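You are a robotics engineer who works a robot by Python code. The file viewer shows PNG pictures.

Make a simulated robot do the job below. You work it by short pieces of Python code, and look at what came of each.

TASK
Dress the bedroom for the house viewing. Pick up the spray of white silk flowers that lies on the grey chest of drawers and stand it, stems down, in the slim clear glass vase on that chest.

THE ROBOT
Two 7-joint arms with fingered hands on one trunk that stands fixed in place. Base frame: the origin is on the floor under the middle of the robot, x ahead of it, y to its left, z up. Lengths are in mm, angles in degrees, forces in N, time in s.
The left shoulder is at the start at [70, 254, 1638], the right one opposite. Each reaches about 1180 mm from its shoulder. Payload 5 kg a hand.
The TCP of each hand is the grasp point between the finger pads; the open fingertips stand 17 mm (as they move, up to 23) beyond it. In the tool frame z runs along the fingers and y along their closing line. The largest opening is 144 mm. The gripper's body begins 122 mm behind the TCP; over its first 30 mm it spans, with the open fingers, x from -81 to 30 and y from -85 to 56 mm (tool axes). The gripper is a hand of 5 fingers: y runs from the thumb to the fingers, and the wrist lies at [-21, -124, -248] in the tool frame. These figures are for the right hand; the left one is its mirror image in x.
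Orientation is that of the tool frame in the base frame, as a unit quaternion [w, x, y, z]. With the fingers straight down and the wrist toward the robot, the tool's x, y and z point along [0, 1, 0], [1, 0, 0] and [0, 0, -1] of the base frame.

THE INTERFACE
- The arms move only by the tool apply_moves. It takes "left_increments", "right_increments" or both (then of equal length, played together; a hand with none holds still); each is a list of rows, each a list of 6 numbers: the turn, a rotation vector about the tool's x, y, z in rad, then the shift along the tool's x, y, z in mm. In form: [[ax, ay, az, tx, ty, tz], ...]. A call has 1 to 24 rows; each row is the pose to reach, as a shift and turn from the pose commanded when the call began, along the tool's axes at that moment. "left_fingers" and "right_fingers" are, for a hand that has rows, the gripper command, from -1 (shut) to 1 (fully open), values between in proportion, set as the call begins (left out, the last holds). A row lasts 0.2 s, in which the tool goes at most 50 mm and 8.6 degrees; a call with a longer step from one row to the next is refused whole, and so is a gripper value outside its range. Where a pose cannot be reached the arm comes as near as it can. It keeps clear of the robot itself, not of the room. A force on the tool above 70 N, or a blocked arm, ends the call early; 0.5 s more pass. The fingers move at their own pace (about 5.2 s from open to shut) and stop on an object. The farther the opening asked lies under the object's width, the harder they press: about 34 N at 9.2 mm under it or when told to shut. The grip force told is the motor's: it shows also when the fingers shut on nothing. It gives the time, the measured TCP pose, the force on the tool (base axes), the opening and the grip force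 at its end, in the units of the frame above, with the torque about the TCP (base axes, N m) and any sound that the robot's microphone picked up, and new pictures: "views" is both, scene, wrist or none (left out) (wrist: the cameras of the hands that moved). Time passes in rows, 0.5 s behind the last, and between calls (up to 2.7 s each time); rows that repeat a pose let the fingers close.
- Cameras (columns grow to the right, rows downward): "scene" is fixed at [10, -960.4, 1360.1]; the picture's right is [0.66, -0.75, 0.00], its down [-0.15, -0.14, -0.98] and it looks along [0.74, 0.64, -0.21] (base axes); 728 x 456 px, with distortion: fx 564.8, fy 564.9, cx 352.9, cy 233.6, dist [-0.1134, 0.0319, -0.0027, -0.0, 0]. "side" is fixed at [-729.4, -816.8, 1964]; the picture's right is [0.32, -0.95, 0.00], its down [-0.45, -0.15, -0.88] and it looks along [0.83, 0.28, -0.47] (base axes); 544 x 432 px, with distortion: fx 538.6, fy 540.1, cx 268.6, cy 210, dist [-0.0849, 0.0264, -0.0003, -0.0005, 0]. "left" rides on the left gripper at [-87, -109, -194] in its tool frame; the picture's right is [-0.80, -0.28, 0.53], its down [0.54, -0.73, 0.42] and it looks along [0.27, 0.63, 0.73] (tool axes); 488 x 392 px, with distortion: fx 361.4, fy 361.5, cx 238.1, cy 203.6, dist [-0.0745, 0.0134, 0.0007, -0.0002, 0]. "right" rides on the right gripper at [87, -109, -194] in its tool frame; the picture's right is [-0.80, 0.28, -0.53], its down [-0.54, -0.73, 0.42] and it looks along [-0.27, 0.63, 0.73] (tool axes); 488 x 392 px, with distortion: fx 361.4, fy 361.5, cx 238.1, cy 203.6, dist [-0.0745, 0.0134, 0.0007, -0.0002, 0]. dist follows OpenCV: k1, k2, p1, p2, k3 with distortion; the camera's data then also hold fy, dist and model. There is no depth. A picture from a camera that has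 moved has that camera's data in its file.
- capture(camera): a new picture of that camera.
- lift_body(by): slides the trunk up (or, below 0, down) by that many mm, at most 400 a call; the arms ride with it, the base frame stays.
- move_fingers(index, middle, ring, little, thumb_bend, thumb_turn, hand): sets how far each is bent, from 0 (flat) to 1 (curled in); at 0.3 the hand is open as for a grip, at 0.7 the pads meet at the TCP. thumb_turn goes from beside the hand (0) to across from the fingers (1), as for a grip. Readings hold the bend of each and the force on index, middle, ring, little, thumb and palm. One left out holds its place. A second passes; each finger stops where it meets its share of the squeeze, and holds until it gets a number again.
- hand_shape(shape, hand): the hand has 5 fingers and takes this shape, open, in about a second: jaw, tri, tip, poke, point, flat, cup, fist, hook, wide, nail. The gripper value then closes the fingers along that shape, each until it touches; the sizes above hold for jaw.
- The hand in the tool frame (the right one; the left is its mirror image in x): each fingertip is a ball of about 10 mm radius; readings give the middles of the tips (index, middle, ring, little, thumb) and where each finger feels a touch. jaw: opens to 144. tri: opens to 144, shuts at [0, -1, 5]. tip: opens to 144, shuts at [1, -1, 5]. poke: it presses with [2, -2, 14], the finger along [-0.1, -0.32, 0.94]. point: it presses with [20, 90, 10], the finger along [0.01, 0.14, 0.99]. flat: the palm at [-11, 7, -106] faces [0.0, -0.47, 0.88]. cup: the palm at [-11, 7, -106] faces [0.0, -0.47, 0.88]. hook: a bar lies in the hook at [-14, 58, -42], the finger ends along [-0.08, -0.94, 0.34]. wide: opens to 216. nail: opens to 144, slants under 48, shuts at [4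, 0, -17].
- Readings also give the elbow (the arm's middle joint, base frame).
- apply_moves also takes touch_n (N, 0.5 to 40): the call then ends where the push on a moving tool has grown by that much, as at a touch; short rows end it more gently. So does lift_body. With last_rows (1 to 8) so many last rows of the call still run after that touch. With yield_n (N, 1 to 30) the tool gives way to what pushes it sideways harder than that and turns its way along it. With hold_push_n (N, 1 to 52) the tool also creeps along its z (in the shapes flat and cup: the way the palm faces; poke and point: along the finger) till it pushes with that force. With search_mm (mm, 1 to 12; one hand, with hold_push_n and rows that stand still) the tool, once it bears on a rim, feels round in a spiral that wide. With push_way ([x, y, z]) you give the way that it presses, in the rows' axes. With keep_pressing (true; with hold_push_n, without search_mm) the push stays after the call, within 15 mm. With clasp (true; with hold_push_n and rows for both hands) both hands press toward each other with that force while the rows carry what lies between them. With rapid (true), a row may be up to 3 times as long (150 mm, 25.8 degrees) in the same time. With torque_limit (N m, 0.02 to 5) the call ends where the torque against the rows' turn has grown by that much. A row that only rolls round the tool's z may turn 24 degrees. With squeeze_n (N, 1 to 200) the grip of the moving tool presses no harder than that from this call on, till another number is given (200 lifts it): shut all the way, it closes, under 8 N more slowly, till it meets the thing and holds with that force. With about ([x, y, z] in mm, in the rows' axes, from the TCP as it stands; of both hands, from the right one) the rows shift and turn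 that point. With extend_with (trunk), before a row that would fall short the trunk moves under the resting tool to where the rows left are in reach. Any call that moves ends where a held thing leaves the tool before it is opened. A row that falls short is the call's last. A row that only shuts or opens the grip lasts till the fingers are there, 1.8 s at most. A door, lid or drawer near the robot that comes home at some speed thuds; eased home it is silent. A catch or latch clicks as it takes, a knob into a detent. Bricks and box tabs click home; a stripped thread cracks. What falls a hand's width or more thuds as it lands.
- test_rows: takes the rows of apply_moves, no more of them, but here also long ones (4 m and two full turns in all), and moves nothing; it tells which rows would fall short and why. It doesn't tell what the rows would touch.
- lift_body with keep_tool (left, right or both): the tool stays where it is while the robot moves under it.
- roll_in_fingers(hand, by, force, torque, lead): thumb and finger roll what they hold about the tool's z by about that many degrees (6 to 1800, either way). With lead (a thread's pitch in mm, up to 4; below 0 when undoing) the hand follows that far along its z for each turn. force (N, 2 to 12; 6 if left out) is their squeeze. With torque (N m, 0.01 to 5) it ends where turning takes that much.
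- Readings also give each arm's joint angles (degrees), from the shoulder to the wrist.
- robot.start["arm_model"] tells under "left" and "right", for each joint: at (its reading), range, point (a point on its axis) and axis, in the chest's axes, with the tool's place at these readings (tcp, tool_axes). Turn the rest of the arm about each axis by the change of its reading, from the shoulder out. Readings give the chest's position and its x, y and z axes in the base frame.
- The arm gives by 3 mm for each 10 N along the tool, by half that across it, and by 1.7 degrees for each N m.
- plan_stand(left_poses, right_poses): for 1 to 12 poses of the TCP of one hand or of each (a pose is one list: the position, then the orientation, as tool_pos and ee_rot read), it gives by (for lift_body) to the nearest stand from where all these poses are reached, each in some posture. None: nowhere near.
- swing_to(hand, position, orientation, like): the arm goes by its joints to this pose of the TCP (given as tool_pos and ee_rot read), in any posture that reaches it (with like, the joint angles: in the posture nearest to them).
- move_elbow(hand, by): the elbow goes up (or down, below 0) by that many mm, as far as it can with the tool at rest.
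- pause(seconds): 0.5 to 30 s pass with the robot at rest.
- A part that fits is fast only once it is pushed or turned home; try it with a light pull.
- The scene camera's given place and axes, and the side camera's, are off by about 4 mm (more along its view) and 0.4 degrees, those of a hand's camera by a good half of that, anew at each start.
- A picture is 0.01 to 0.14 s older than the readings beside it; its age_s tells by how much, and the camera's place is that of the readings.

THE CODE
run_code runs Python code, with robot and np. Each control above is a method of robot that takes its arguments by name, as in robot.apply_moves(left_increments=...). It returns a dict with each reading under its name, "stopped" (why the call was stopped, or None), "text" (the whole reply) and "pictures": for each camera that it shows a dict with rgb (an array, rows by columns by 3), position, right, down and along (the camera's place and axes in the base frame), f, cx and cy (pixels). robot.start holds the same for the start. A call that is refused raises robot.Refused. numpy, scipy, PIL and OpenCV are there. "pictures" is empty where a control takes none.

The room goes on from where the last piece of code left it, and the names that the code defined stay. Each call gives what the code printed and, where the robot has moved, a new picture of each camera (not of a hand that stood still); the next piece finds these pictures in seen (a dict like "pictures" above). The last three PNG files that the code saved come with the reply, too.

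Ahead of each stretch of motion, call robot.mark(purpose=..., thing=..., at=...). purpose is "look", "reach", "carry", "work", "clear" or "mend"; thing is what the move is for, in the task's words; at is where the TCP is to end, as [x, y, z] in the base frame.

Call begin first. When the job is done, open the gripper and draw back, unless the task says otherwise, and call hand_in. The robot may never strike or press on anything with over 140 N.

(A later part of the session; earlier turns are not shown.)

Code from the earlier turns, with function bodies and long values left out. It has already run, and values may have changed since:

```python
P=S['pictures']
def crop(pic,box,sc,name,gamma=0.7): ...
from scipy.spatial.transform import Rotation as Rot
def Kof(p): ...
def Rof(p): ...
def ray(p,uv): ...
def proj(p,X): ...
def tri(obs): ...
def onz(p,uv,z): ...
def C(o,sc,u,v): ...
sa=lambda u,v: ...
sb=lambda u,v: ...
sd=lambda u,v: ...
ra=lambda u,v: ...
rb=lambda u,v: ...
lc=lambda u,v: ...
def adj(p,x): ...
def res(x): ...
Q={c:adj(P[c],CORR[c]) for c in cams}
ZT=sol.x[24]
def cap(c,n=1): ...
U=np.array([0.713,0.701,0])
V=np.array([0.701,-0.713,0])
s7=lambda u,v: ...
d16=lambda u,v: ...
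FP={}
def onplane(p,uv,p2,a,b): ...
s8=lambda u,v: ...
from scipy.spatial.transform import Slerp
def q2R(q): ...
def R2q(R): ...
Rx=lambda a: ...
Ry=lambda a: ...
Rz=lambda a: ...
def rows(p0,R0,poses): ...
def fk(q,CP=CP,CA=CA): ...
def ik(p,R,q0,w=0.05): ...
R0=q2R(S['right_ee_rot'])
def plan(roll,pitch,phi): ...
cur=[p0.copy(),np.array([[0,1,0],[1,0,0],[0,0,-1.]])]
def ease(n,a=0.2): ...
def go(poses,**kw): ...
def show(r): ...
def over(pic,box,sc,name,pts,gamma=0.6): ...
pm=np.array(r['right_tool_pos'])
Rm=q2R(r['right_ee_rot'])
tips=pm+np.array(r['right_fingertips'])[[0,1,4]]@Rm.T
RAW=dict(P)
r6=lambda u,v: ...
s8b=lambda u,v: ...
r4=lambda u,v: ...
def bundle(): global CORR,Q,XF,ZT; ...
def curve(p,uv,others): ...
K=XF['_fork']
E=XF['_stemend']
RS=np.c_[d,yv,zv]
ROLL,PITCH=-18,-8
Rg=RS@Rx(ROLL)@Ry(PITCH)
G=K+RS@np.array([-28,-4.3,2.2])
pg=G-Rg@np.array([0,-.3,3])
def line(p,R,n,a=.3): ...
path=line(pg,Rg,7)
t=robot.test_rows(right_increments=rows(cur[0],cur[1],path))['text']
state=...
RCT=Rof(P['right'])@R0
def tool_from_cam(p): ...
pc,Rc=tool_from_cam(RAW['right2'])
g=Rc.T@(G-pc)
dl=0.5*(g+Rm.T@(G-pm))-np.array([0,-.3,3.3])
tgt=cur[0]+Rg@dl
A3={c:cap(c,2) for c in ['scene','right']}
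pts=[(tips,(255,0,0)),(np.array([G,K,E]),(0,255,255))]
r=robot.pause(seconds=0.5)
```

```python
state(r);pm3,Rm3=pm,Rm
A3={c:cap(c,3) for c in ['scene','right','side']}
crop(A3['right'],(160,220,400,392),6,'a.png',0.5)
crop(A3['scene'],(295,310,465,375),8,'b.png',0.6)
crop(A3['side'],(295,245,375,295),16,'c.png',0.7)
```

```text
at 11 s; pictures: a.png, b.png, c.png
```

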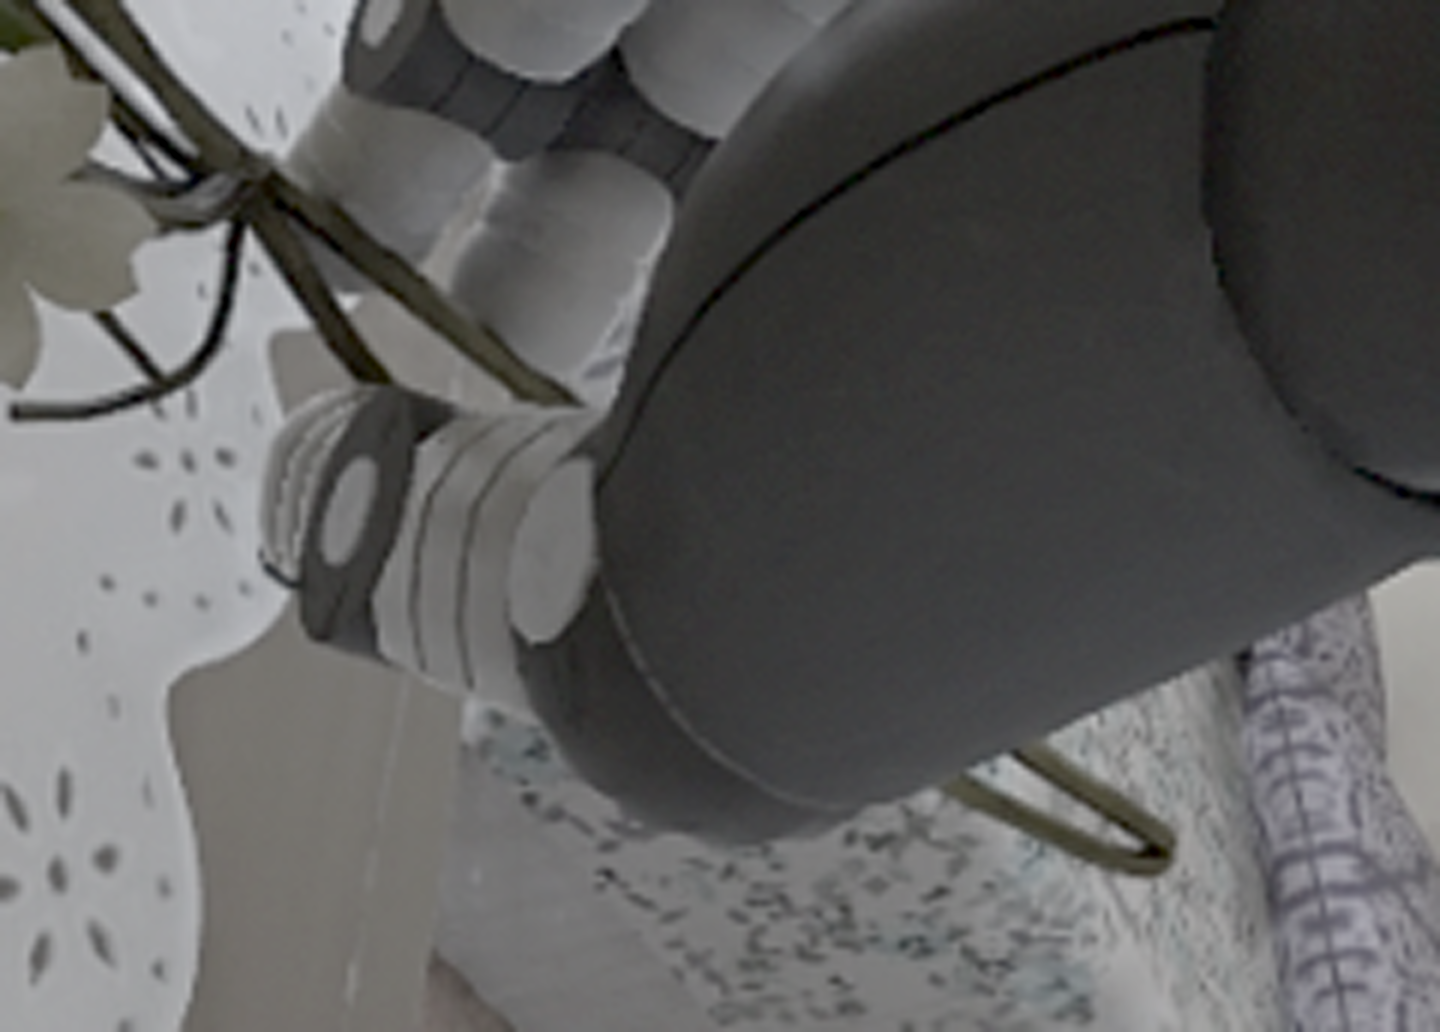

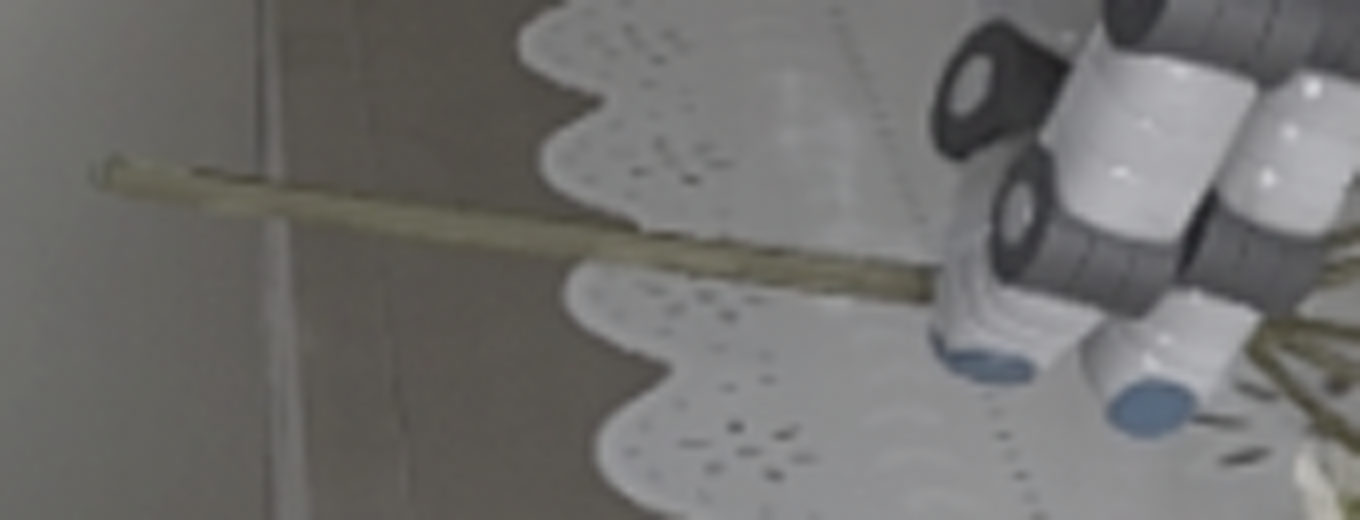

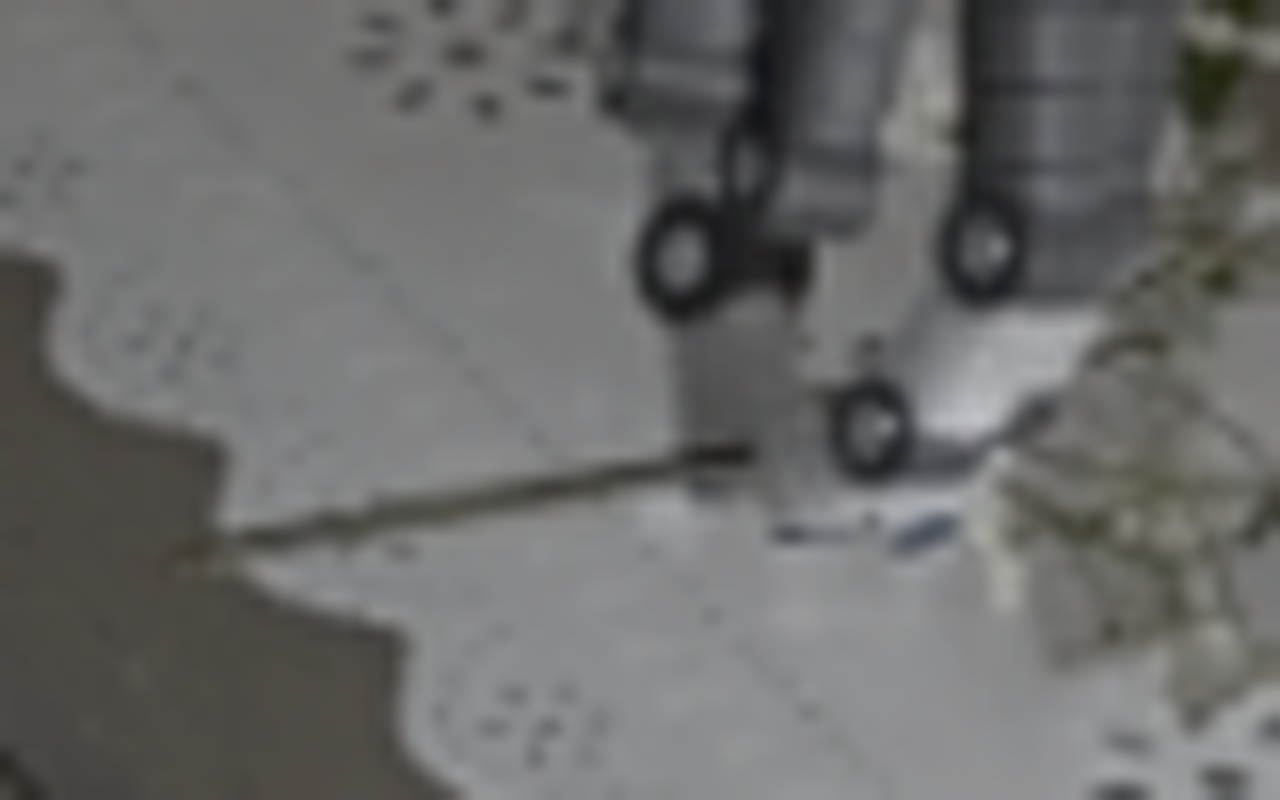

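```python
h6=lambda u,v:C((160,220),6,u,v)
E3,e=tri([(A3['right'],h6(1168,862)),(A3['scene'],C((295,310),8,98,174)),(A3['side'],C((295,245),16,175,558))]);print(E3,e)
K3,e=tri([(A3['right'],h6(255,187)),(A3['scene'],C((295,310),8,1235,322))]);print(K3,e,np.linalg.norm(K3-E3))
Et=Rm3.T@(E3-pm3);Kt=Rm3.T@(K3-pm3);print(Et,Kt)
VB=np.array([864.5,-280.5,ZT])
o,dd=ray(Q['scene'],sb(362,122));t=(VB[:2]-o[:2])@dd[:2]/(dd[:2]@dd[:2]);print('rim on scene ray',o+t*dd);ZR=(o+t*dd)[2]
def upright(Et,Kt,phi):
    a=(Kt-Et)/np.linalg.norm(Kt-Et);z=np.array([0,0,1.]);z-=a*(z@a);z/=np.linalg.norm(z);B=np.c_[a,np.cross(z,a),z]
    zf=np.array([np.cos(np.radians(phi)),np.sin(np.radians(phi)),0]);xf=np.array([0,0,1.])
    return np.c_[xf,np.cross(zf,xf),zf]@B.T
Rf=upright(Et,Kt,27)
ph=np.array([VB[0],VB[1],ZR+30])-Rf@Et;print(ph,Rf)
n=24;ss=np.clip(ease(n,.2),0,1)
b0,b1,b2,b3=cur[0],cur[0]+np.array([0,10,190]),ph+np.array([-170,-110,25]),ph
sl=Slerp([0,1],Rot.from_matrix([cur[1],Rf]));print('turn',np.degrees(Rot.from_matrix(cur[1].T@Rf).magnitude()))
sr=np.r_[0,0,np.clip(ease(n-3,.2),0,1),1]
path=[((1-s)**3*b0+3*s*(1-s)**2*b1+3*s*s*(1-s)*b2+s**3*b3,sl(u).as_matrix()) for s,u in zip(ss,sr)]
spray=np.array([Rm3.T@(X-pm3) for X in list(FP.values())]+[Et,(Et+Kt)/2])
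hand=np.array([[87,-109,-194],[-21,-124,-248],[-70,40,-60],[-70,0,-150],[20,60,-40]])
q=np.array(r['right_joint angles'])
for p,R in path:
    a=p+spray@R.T;h=p+hand@R.T;al=np.r_[a,h];q,e=ik(p,R,q);J=fk(q)[2]
    fa=np.array([J[3]+(J[5]-J[3])*t for t in np.linspace(0,1,15)])
    def dcol(c,zt): return np.min(np.hypot(np.linalg.norm(al[:,:2]-c,axis=1),np.maximum(0,al[:,2]-zt)))
    print(p.round(),'minz %.0f U %.0f V %.0f bottle %.0f vase %.0f arm %.0f'%(al[:,2].min()-ZT,(al@U).max(),(al@V).max(),dcol(np.array([902,-402]),1175),dcol(VB[:2],ZR),np.linalg.norm(a[:,None]-fa,axis=2).min()),q.round())
print(robot.test_rows(right_increments=rows(cur[0],cur[1],path))['text'])
```

```text
[ 413.55 -532.58 1123.42] [ 0.18  0.06  0.19  0.08 -0.04  0.39]
[ 544.38 -637.95 1087.98] [-0.02 -0.02 -0.05 -0.02] 171.6883022612201
[-141.76    3.57   25.67] [27.43  2.48 -3.53]
rim on scene ray [ 863.88 -279.71 1201.94]
[ 862.24 -278.67 1376.02] [[ 0.15  0.45  0.88]
 [ 0.07 -0.89  0.45]
 [ 0.99 -0.01 -0.17]]
turn 123.68806239617616
[ 527. -619. 1096.] minz 11 U 141 V 995 bottle 249 vase 294 arm 231 [  76.   53. -115.   74.   81. -110.  146.]
[ 527. -619. 1105.] minz 20 U 142 V 995 bottle 250 vase 296 arm 231 [  77.   53. -115.   75.   81. -111.  146.]
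[ 528. -617. 1120.] minz 36 U 142 V 994 bottle 251 vase 301 arm 231 [  78.   55. -115.   78.   81. -112.  147.]
[ 530. -612. 1141.] minz 60 U 142 V 992 bottle 255 vase 311 arm 231 [  80.   57. -114.   82.   80. -112.  148.]
[ 536. -605. 1166.] minz 89 U 141 V 988 bottle 265 vase 325 arm 231 [  83.   60. -114.   88.   78. -112.  150.]
[ 543. -594. 1192.] minz 120 U 139 V 983 bottle 282 vase 328 arm 231 [  86.   62. -112.   95.   75. -111.  153.]
[ 553. -580. 1216.] minz 150 U 143 V 976 bottle 308 vase 338 arm 231 [  88.   65. -111.  102.   72. -110.  155.]
[ 565. -565. 1239.] minz 180 U 151 V 969 bottle 324 vase 351 arm 231 [  90.   68. -110.  108.   68. -108.  157.]
[ 579. -548. 1260.] minz 197 U 158 V 960 bottle 305 vase 353 arm 231 [  91.   69. -109.  113.   65. -107.  158.]
[ 595. -529. 1280.] minz 202 U 166 V 950 bottle 284 vase 341 arm 231 [  93.   70. -108.  118.   61. -104.  160.]
[ 612. -508. 1299.] minz 207 U 173 V 940 bottle 269 vase 318 arm 231 [  93.   71. -108.  121.   57. -102.  162.]
[ 631. -487. 1315.] minz 210 U 181 V 930 bottle 260 vase 296 arm 231 [  94.   71. -107.  124.   52.  -99.  164.]
[ 651. -464. 1330.] minz 212 U 199 V 919 bottle 249 vase 277 arm 231 [  93.   71. -107.  127.   47.  -97.  166.]
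[ 672. -442. 1343.] minz 213 U 233 V 907 bottle 244 vase 261 arm 231 [  93.   70. -107.  128.   41.  -93.  169.]
[ 695. -418. 1354.] minz 214 U 265 V 896 bottle 244 vase 248 arm 231 [  92.   69. -107.  129.   34.  -90.  171.]
[ 719. -395. 1363.] minz 214 U 297 V 884 bottle 250 vase 236 arm 231 [  85.   68. -101.  129.   26.  -88.  172.]
[ 743. -372. 1370.] minz 214 U 328 V 873 bottle 230 vase 206 arm 231 [ 76.  67. -93. 128.  17. -85. 172.]
[ 768. -350. 1375.] minz 213 U 358 V 865 bottle 196 vase 162 arm 231 [ 67.  65. -85. 126.   8. -82. 172.]
[ 794. -329. 1378.] minz 212 U 385 V 859 bottle 167 vase 117 arm 231 [ 59.  62. -78. 123.  -2. -77. 172.]
[ 818. -310. 1379.] minz 211 U 412 V 854 bottle 147 vase 77 arm 231 [ 52.  59. -72. 119. -10. -72. 172.]
[ 837. -296. 1379.] minz 209 U 433 V 852 bottle 139 vase 49 arm 231 [ 47.  56. -67. 116. -16. -67. 172.]
[ 851. -286. 1377.] minz 208 U 448 V 852 bottle 138 vase 35 arm 231 [ 44.  54. -64. 113. -19. -64. 172.]
[ 859. -280. 1376.] minz 207 U 457 V 853 bottle 139 vase 31 arm 231 [ 44.  53. -63. 112. -20. -63. 172.]
[ 862. -279. 1376.] minz 207 U 460 V 853 bottle 139 vase 30 arm 231 [ 44.  52. -63. 111. -20. -63. 172.]
every row is in reach
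right fingertips at the last pose, as now bent (base frame): [[873.0, -286.0, 1389.0], [870.0, -289.0, 1365.0], [777.0, -309.0, 1358.0], [767.0, -314.0, 1344.0], [857.0, -261.0, 1377.0]]
at 11 s; pictures: scene, side
```

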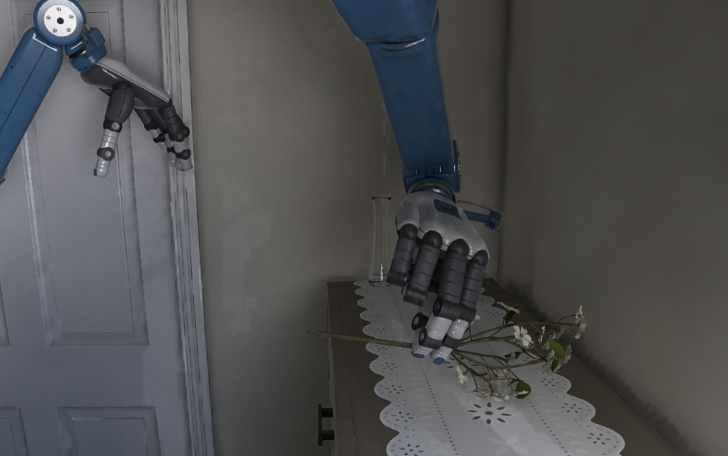

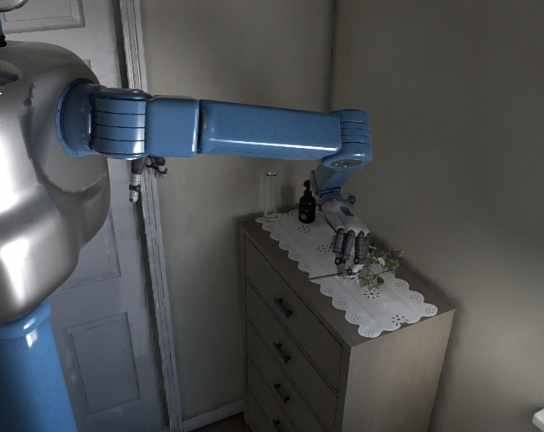

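```python
robot.mark(purpose='carry',thing='spray of white silk flowers',at=[float(ph[0]),float(ph[1]),float(ZR+32)])
r=go(path);state(r)
A4={c:cap(c,3) for c in ['scene','right','side']}
def circ(c,rad,n=16): return np.array([c+rad*np.array([np.cos(a),np.sin(a),0]) for a in np.linspace(0,2*np.pi,n,endpoint=False)])
RC=np.array([VB[0],VB[1],ZR])
pts=[(np.array([pm+Rm@Et,pm+Rm@Kt]),(0,255,255)),(circ(RC,19.5),(255,0,0)),(circ(VB+[0,0,10],24.5),(255,255,0))]
over(A4['right'],(180,220,420,392),6,'a.png',pts,0.5)
over(A4['scene'],(340,90,430,230),9,'b.png',pts)
over(A4['side'],(240,110,310,200),14,'c.png',pts)
```

```text
stopped stopped in row 6 (right hand): the held thing left the tool; the commanded pose is now the measured one
time_s: 12.8
right_tool_pos: [537.0, -600.7, 1175.4]
right_ee_rot: [0.067, 0.942, -0.29, -0.154]
right_force: [-0.5, 0.7, 0.1]
right_torque: [-0.02, 0.03, 0.0]
right_opening: 1.6
right_finger_force: 10.3
right_shape: tri
right_bend: [0.71, 0.71, 0.97, 0.98, 0.72, 1.0]
right_finger forces: [0.1, 0.0, 0.0, 0.1, 1.2, 0.1]
right_fingertips: [[12.1, 7.9, 4.8], [-11.8, 6.7, 4.5], [-36.1, -10.4, -81.8], [-52.0, -11.3, -90.9], [-0.1, -8.3, 3.5]]
right_touch: [-, -, -, -, [0.9, -8.8, -27.6]]
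right_joint angles: [83.9, 61.3, -112.9, 92.1, 77.3, -112.6, 152.2]
right_elbow: [319.9, -649.6, 1599.2]
right joints allow a turn about the tool's z of: [20.0, -310.0]
trunk travel left (down, up): [-736.0, 204.0]
chest position: [7.9, -5.4, 1638.3]
stopped in row 6 (right hand): the held thing left the tool; the commanded pose is now the measured one
err [-325.24 -322.03 -200.62] [ -5.31 100.19 -54.44]
at 13 s; pictures: scene, right, side, a.png, b.png, c.png
```

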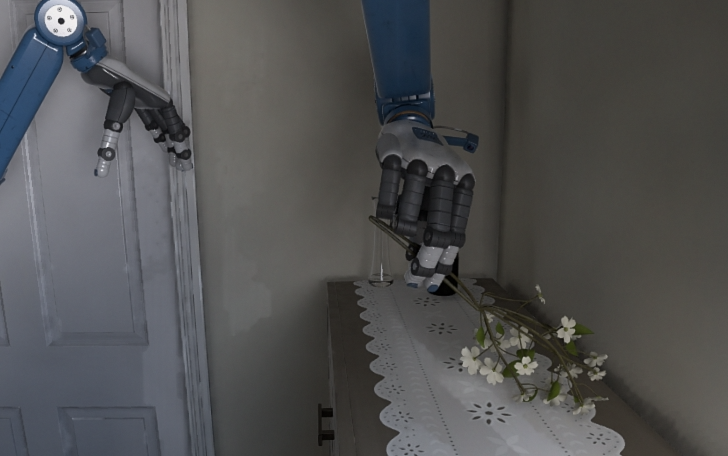

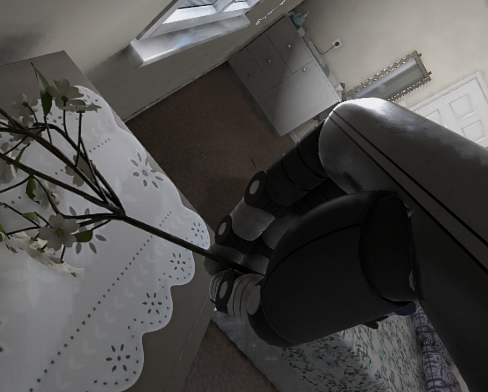

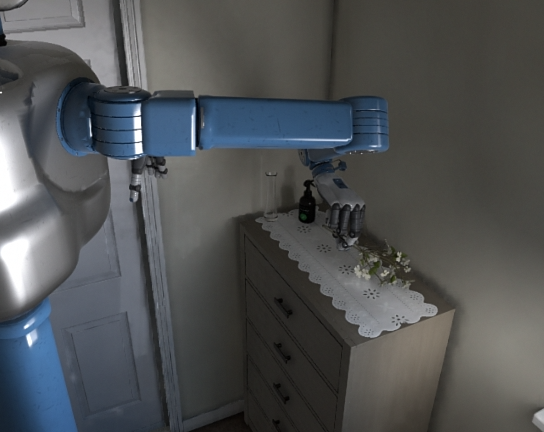

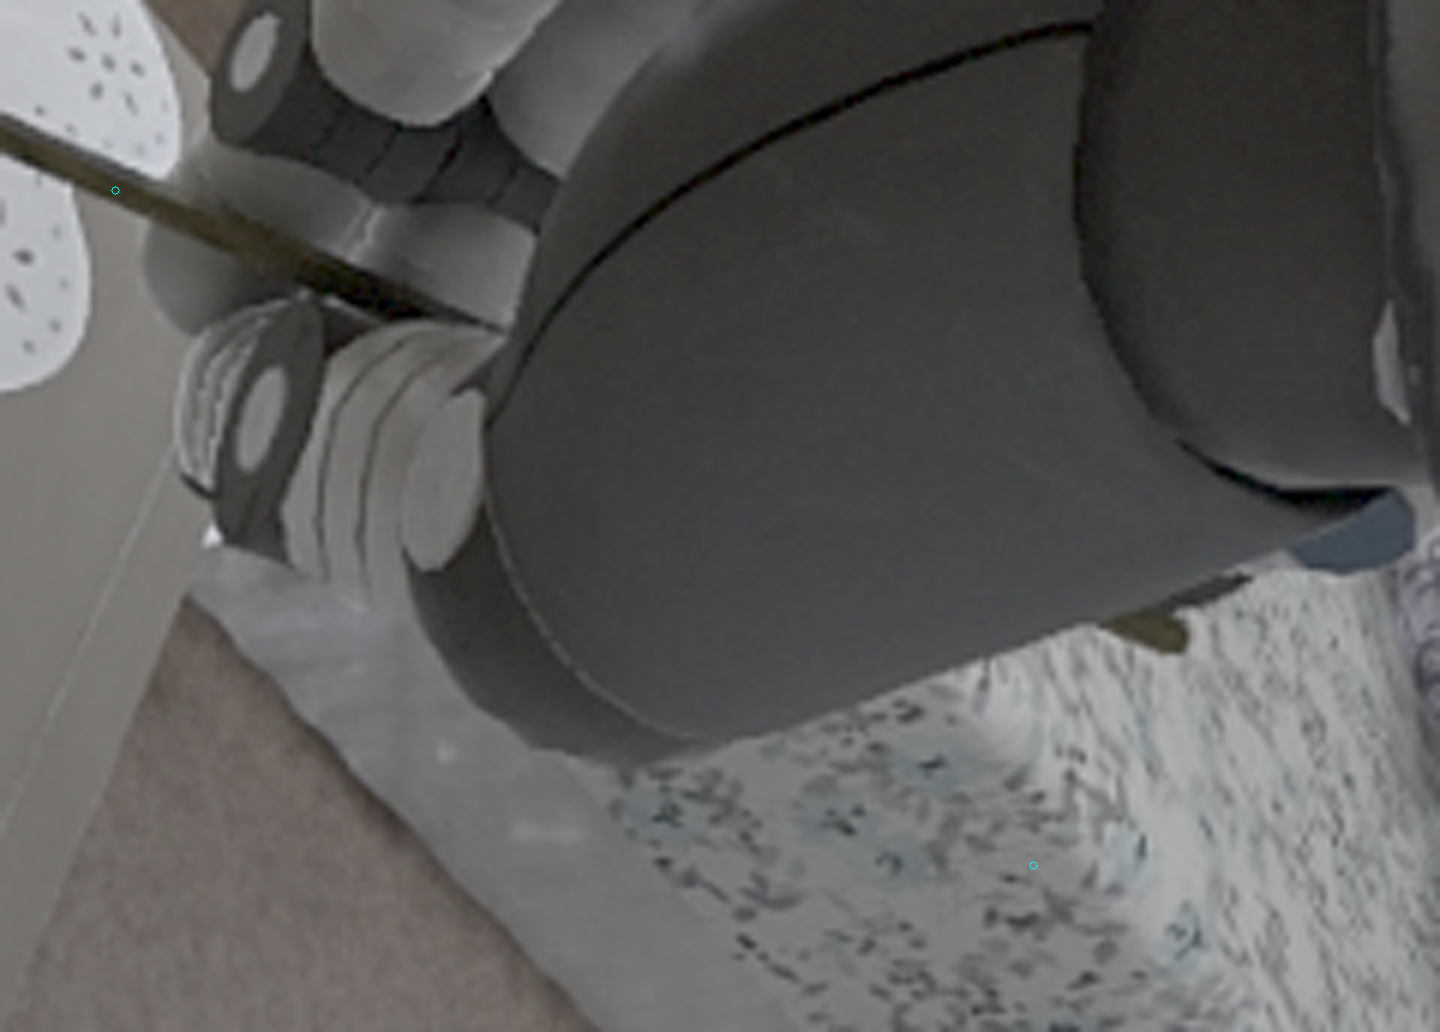

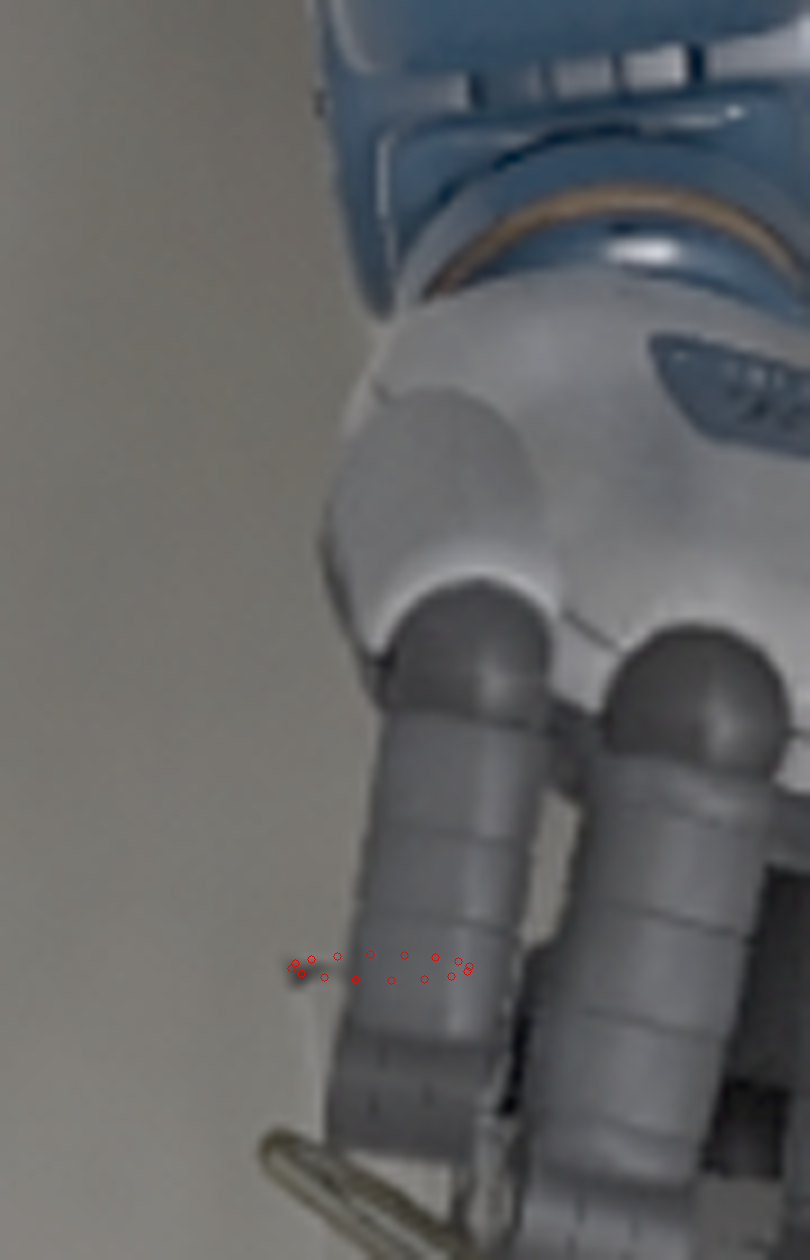

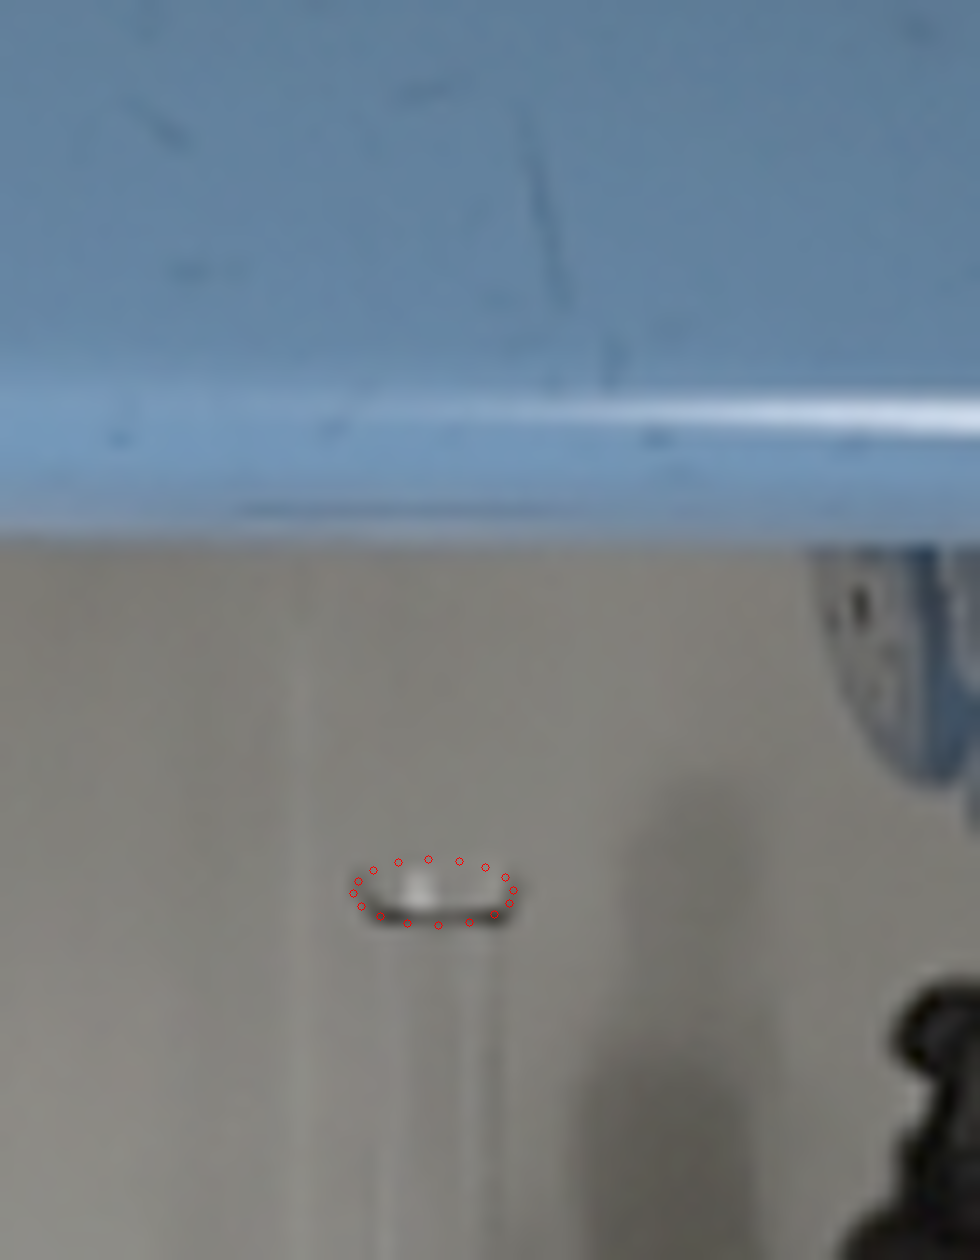

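```python
A4={c:cap(c,3) for c in ['scene','right','side']}
crop(A4['right'],(0,40,280,340),4,'a.png',0.55)
crop(A4['scene'],(350,200,630,430),5,'b.png',0.7)
crop(A4['side'],(310,205,420,300),12,'c.png',0.7)
```

```text
at 13 s; pictures: a.png, b.png, c.png
```

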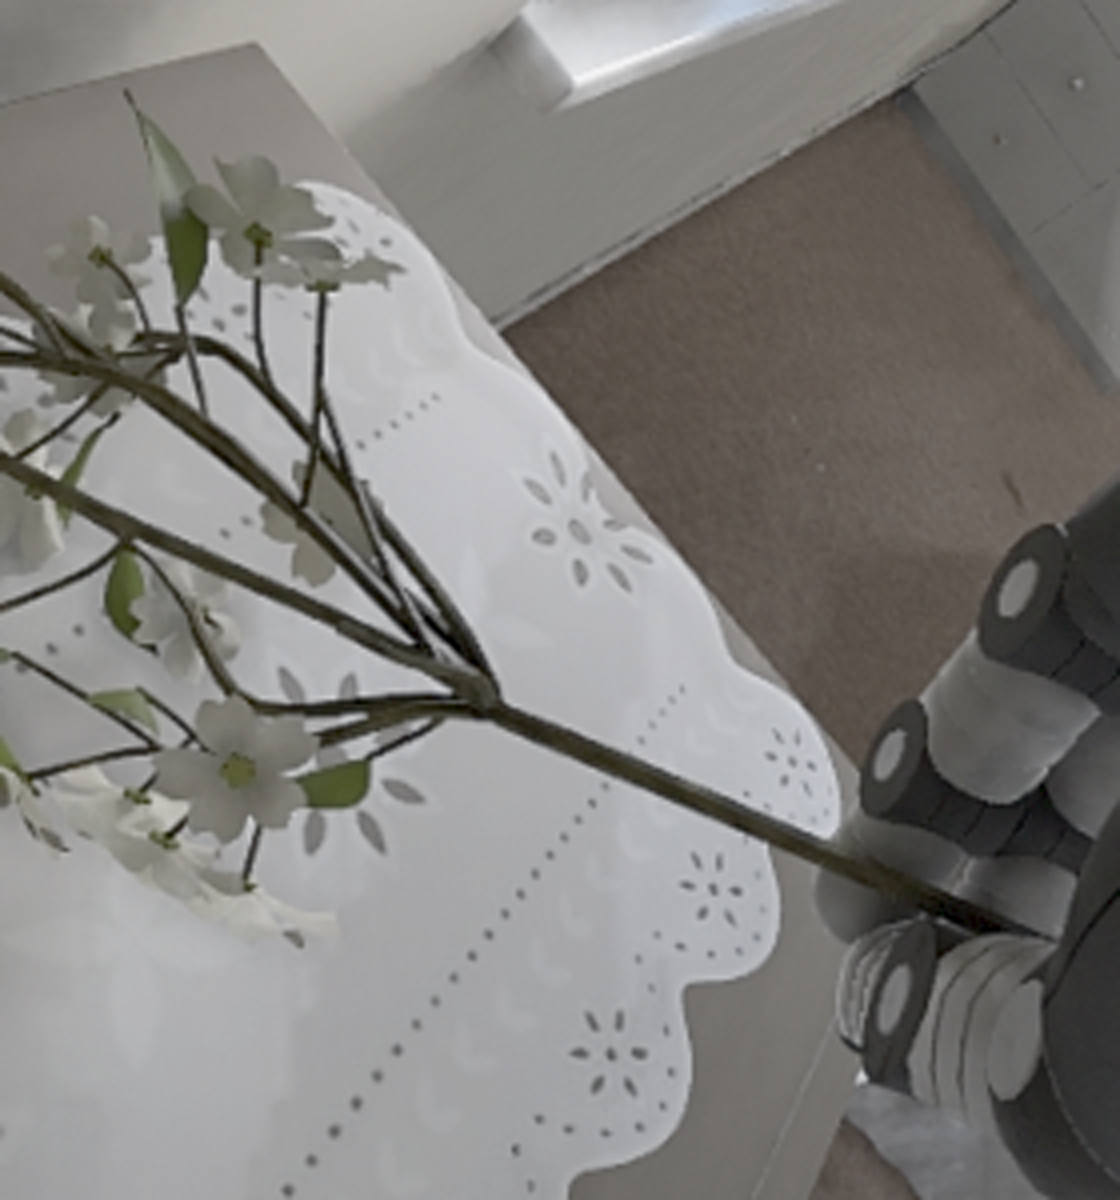

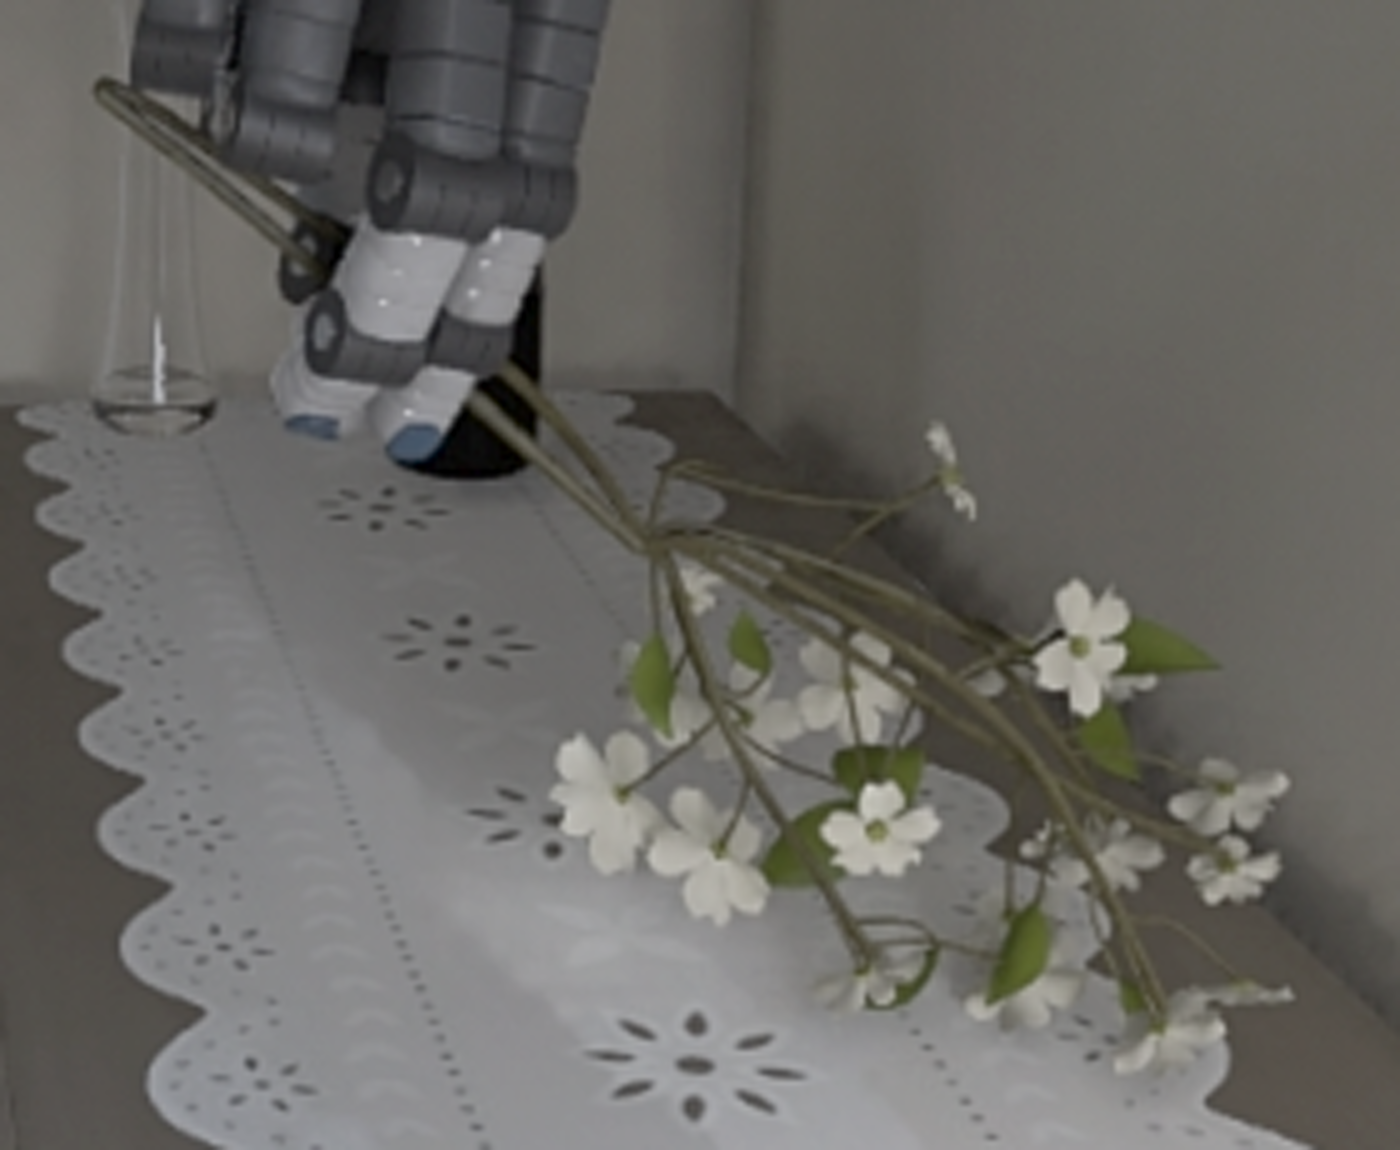

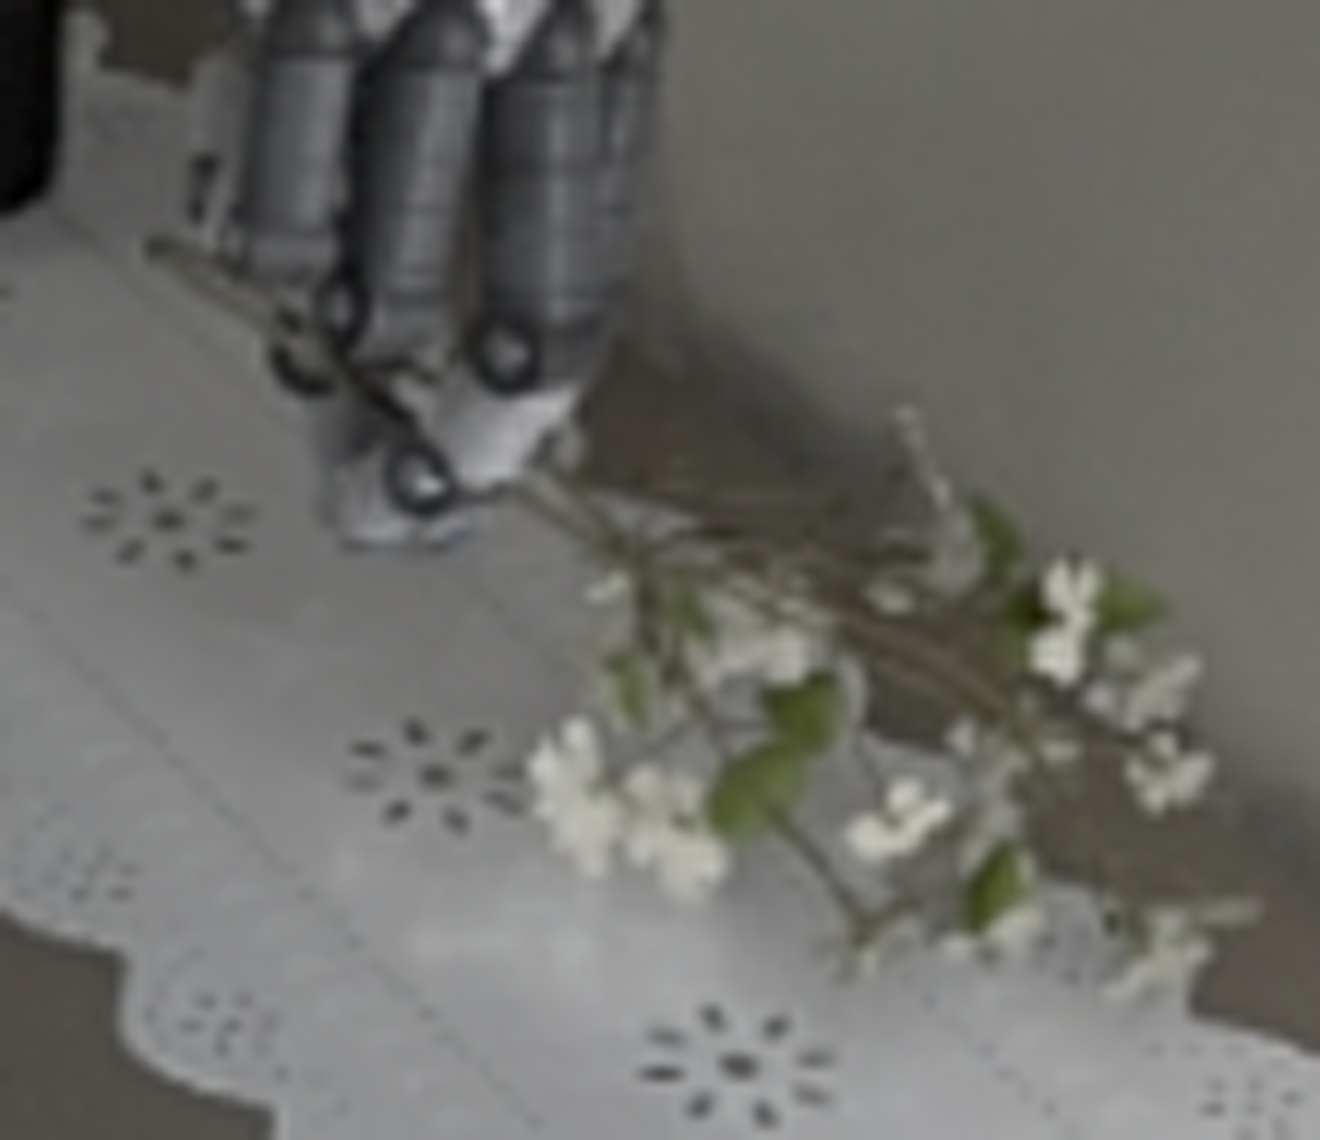

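```python
h4=lambda u,v:C((0,40),4,u,v);s5=lambda u,v:C((350,200),5,u,v);d12=lambda u,v:C((310,205),12,u,v)
E4,e=tri([(A4['right'],C((180,220),6,1182,638)),(A4['scene'],s5(99,86)),(A4['side'],d12(150,243))]);print('E',E4,e,Rm.T@(E4-pm))
K4,e=tri([(A4['right'],h4(492,705)),(A4['scene'],s5(650,547)),(A4['side'],d12(635,555))]);print('K',K4,e,Rm.T@(K4-pm),np.linalg.norm(K4-E4))
d4=(K4-E4)/np.linalg.norm(K4-E4);y4=np.cross([0,0,-1],d4);y4/=np.linalg.norm(y4);RS4=np.c_[d4,y4,np.cross(d4,y4)];print(d4,np.degrees(np.arcsin(d4[2])))
FL4={'up1':((948,474),(925,460)),'up2':((1080,647),(1062,625)),'far':((1160,1020),(1150,945)),'far2':((1245,990),(1215,912)),'mid':((876,831),(900,825)),'near':((868,965),(865,935)),'a':((622,793),(590,800)),'b':((720,848),(680,835)),'c':((1226,787),(1155,690)),'d':((1228,862),(1165,768)),'leaf':((1020,955),(995,888)),'leaf2':((805,845),(755,788)),'leaf3':((878,770),(803,712)),'leaf4':((655,680),(625,685)),'leaftip':((1220,666),(1170,608)),'e':((850,685),(790,650)),'f':((1030,995),(1000,930))}
FP4={}
for k,(a,b) in FL4.items():
    X,e=tri([(A4['scene'],s5(*a)),(A4['side'],d12(*b))]);FP4[k]=X;print(k,X,'h %.0f V %.0f'%(X[2]-ZT,X@V),(X-K4)@RS4,np.abs(e).max().round(1))
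for k in ['_up1','_up2','_mid']: print(k,(XF[k]-K)@RS)
print(tool_from_cam(robot.capture(camera='right')['pictures']['right'])[0],pm,Rm)
```

```text
E [ 501.98 -548.79 1244.71] [-0.34 -0.04 -0.23 -0.86 -0.23  0.63] [-74.34  -9.35 -55.79]
K [ 582.28 -655.5  1133.86] [-0.04  0.21  0.15 -0.67  0.58  1.33] [77.04 12.32 26.31] 173.56588200649196
[ 0.46 -0.61 -0.64] -39.69125360489998
up1 [ 617.06 -714.42 1155.1 ] h 130 V 942 [ 38.75   7.64 -59.76] 0.4
up2 [ 607.52 -752.88 1123.86] h 99 V 963 [ 77.94  38.39 -51.68] 0.0
far [ 595.07 -784.33 1045.56] h 20 V 976 [141.52  67.24  -2.7 ] 0.3
far2 [ 606.23 -798.88 1052.9 ] h 28 V 995 [150.94  67.07 -20.05] 0.3
mid [ 569.74 -723.57 1083.64] h 58 V 915 [68.12 50.95  8.73] 0.3
near [ 584.07 -718.29 1042.16] h 17 V 922 [98.   36.32 37.84] 0.2
a [ 587.2  -648.78 1065.08] h 40 V 874 [42.07 -7.97 54.47] 0.5
b [ 599.7  -670.22 1051.92] h 27 V 898 [69.44 -5.07 48.86] 0.6
c [ 657.87 -774.62 1077.71] h 52 V 1013 [144.08  11.22 -46.6 ] 0.1
d [ 645.89 -780.53 1064.13] h 39 V 1009 [150.84  24.35 -34.57] 0.0
leaf [ 609.96 -745.31 1043.22] h 18 V 959 [125.91  31.88  13.3 ] 0.3
leaf2 [ 622.98 -682.74 1048.63] h 23 V 924 [ 90.01 -16.14  36.06] 0.7
leaf3 [ 642.11 -692.   1064.65] h 39 V 944 [ 94.32 -25.86  11.66] 0.3
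leaf4 [ 592.8  -653.2  1094.83] h 70 V 881 [28.38 -9.79 27.18] 0.1
leaftip [ 636.04 -776.3  1116.12] h 91 V 999 [110.47  29.68 -68.63] 0.1
e [ 628.37 -688.57 1091.3 ] h 66 V 931 [ 68.84 -16.94  -1.81] 0.4
f [ 609.39 -748.75 1033.78] h 9 V 961 [133.79  34.41  19.02] 0.3
_up1 [ 42.   -51.02 -29.24]
_up2 [ 82.06 -29.55 -53.21]
_mid [ 72.84  28.91 -35.03]
[ 535.07 -600.55 1175.59] [ 537.  -600.7 1175.4] [[ 0.78 -0.53 -0.33]
 [-0.57 -0.82 -0.04]
 [-0.25  0.22 -0.94]]
at 13 s; pictures: none, as the robot has not moved
```

```python
dh=np.array([d4[0],d4[1],0]);dh/=np.linalg.norm(dh)
pe=cur[0]-dh*52+np.array([0,0,-86]);pc_=cur[0]-dh*38+np.array([0,0,-36])
robot.mark(purpose='mend',thing='spray of white silk flowers',at=[float(v) for v in pe])
path=[((1-s)**2*cur[0]+2*s*(1-s)*pc_+s*s*pe,cur[1]) for s in np.clip(ease(10,.3),0,1)]
r=go(path);state(r)
A5={c:cap(c,3) for c in ['scene','right','side']}
crop(A5['right'],(0,92,400,392),3,'a.png',0.55)
crop(A5['scene'],(320,260,620,440),5,'b.png',0.7)
crop(A5['side'],(300,215,410,310),12,'c.png',0.7)
```

```text
stopped stopped in row 6 (right hand): the held thing left the tool; the commanded pose is now the measured one
time_s: 14.4
right_tool_pos: [512.5, -572.5, 1129.4]
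right_ee_rot: [0.068, 0.942, -0.29, -0.154]
right_force: [-0.2, 0.4, 0.2]
right_torque: [0.0, -0.02, 0.02]
right_opening: 0.0
right_finger_force: 11.4
right_shape: tri
right_bend: [0.71, 0.71, 1.0, 1.0, 0.71, 1.0]
right_finger forces: [0.1, 0.0, 0.0, 0.0, 0.3, 0.0]
right_fingertips: [[11.4, 6.0, 5.5], [-13.3, 6.5, 3.8], [-36.0, -6.2, -93.7], [-52.5, -8.1, -100.0], [-0.4, -5.9, 3.1]]
right_joint angles: [79.2, 59.8, -112.7, 94.0, 77.4, -109.9, 157.5]
right_elbow: [324.9, -641.6, 1573.3]
right joints allow a turn about the tool's z of: [20.0, -310.0]
trunk travel left (down, up): [-736.0, 204.0]
chest position: [7.4, -4.4, 1637.9]
stopped in row 6 (right hand): the held thing left the tool; the commanded pose is now the measured one
err [  6.77 -13.35  40.  ] [-0.11  0.03  0.02]
at 15 s; pictures: scene, right, side, a.png, b.png, c.png
```

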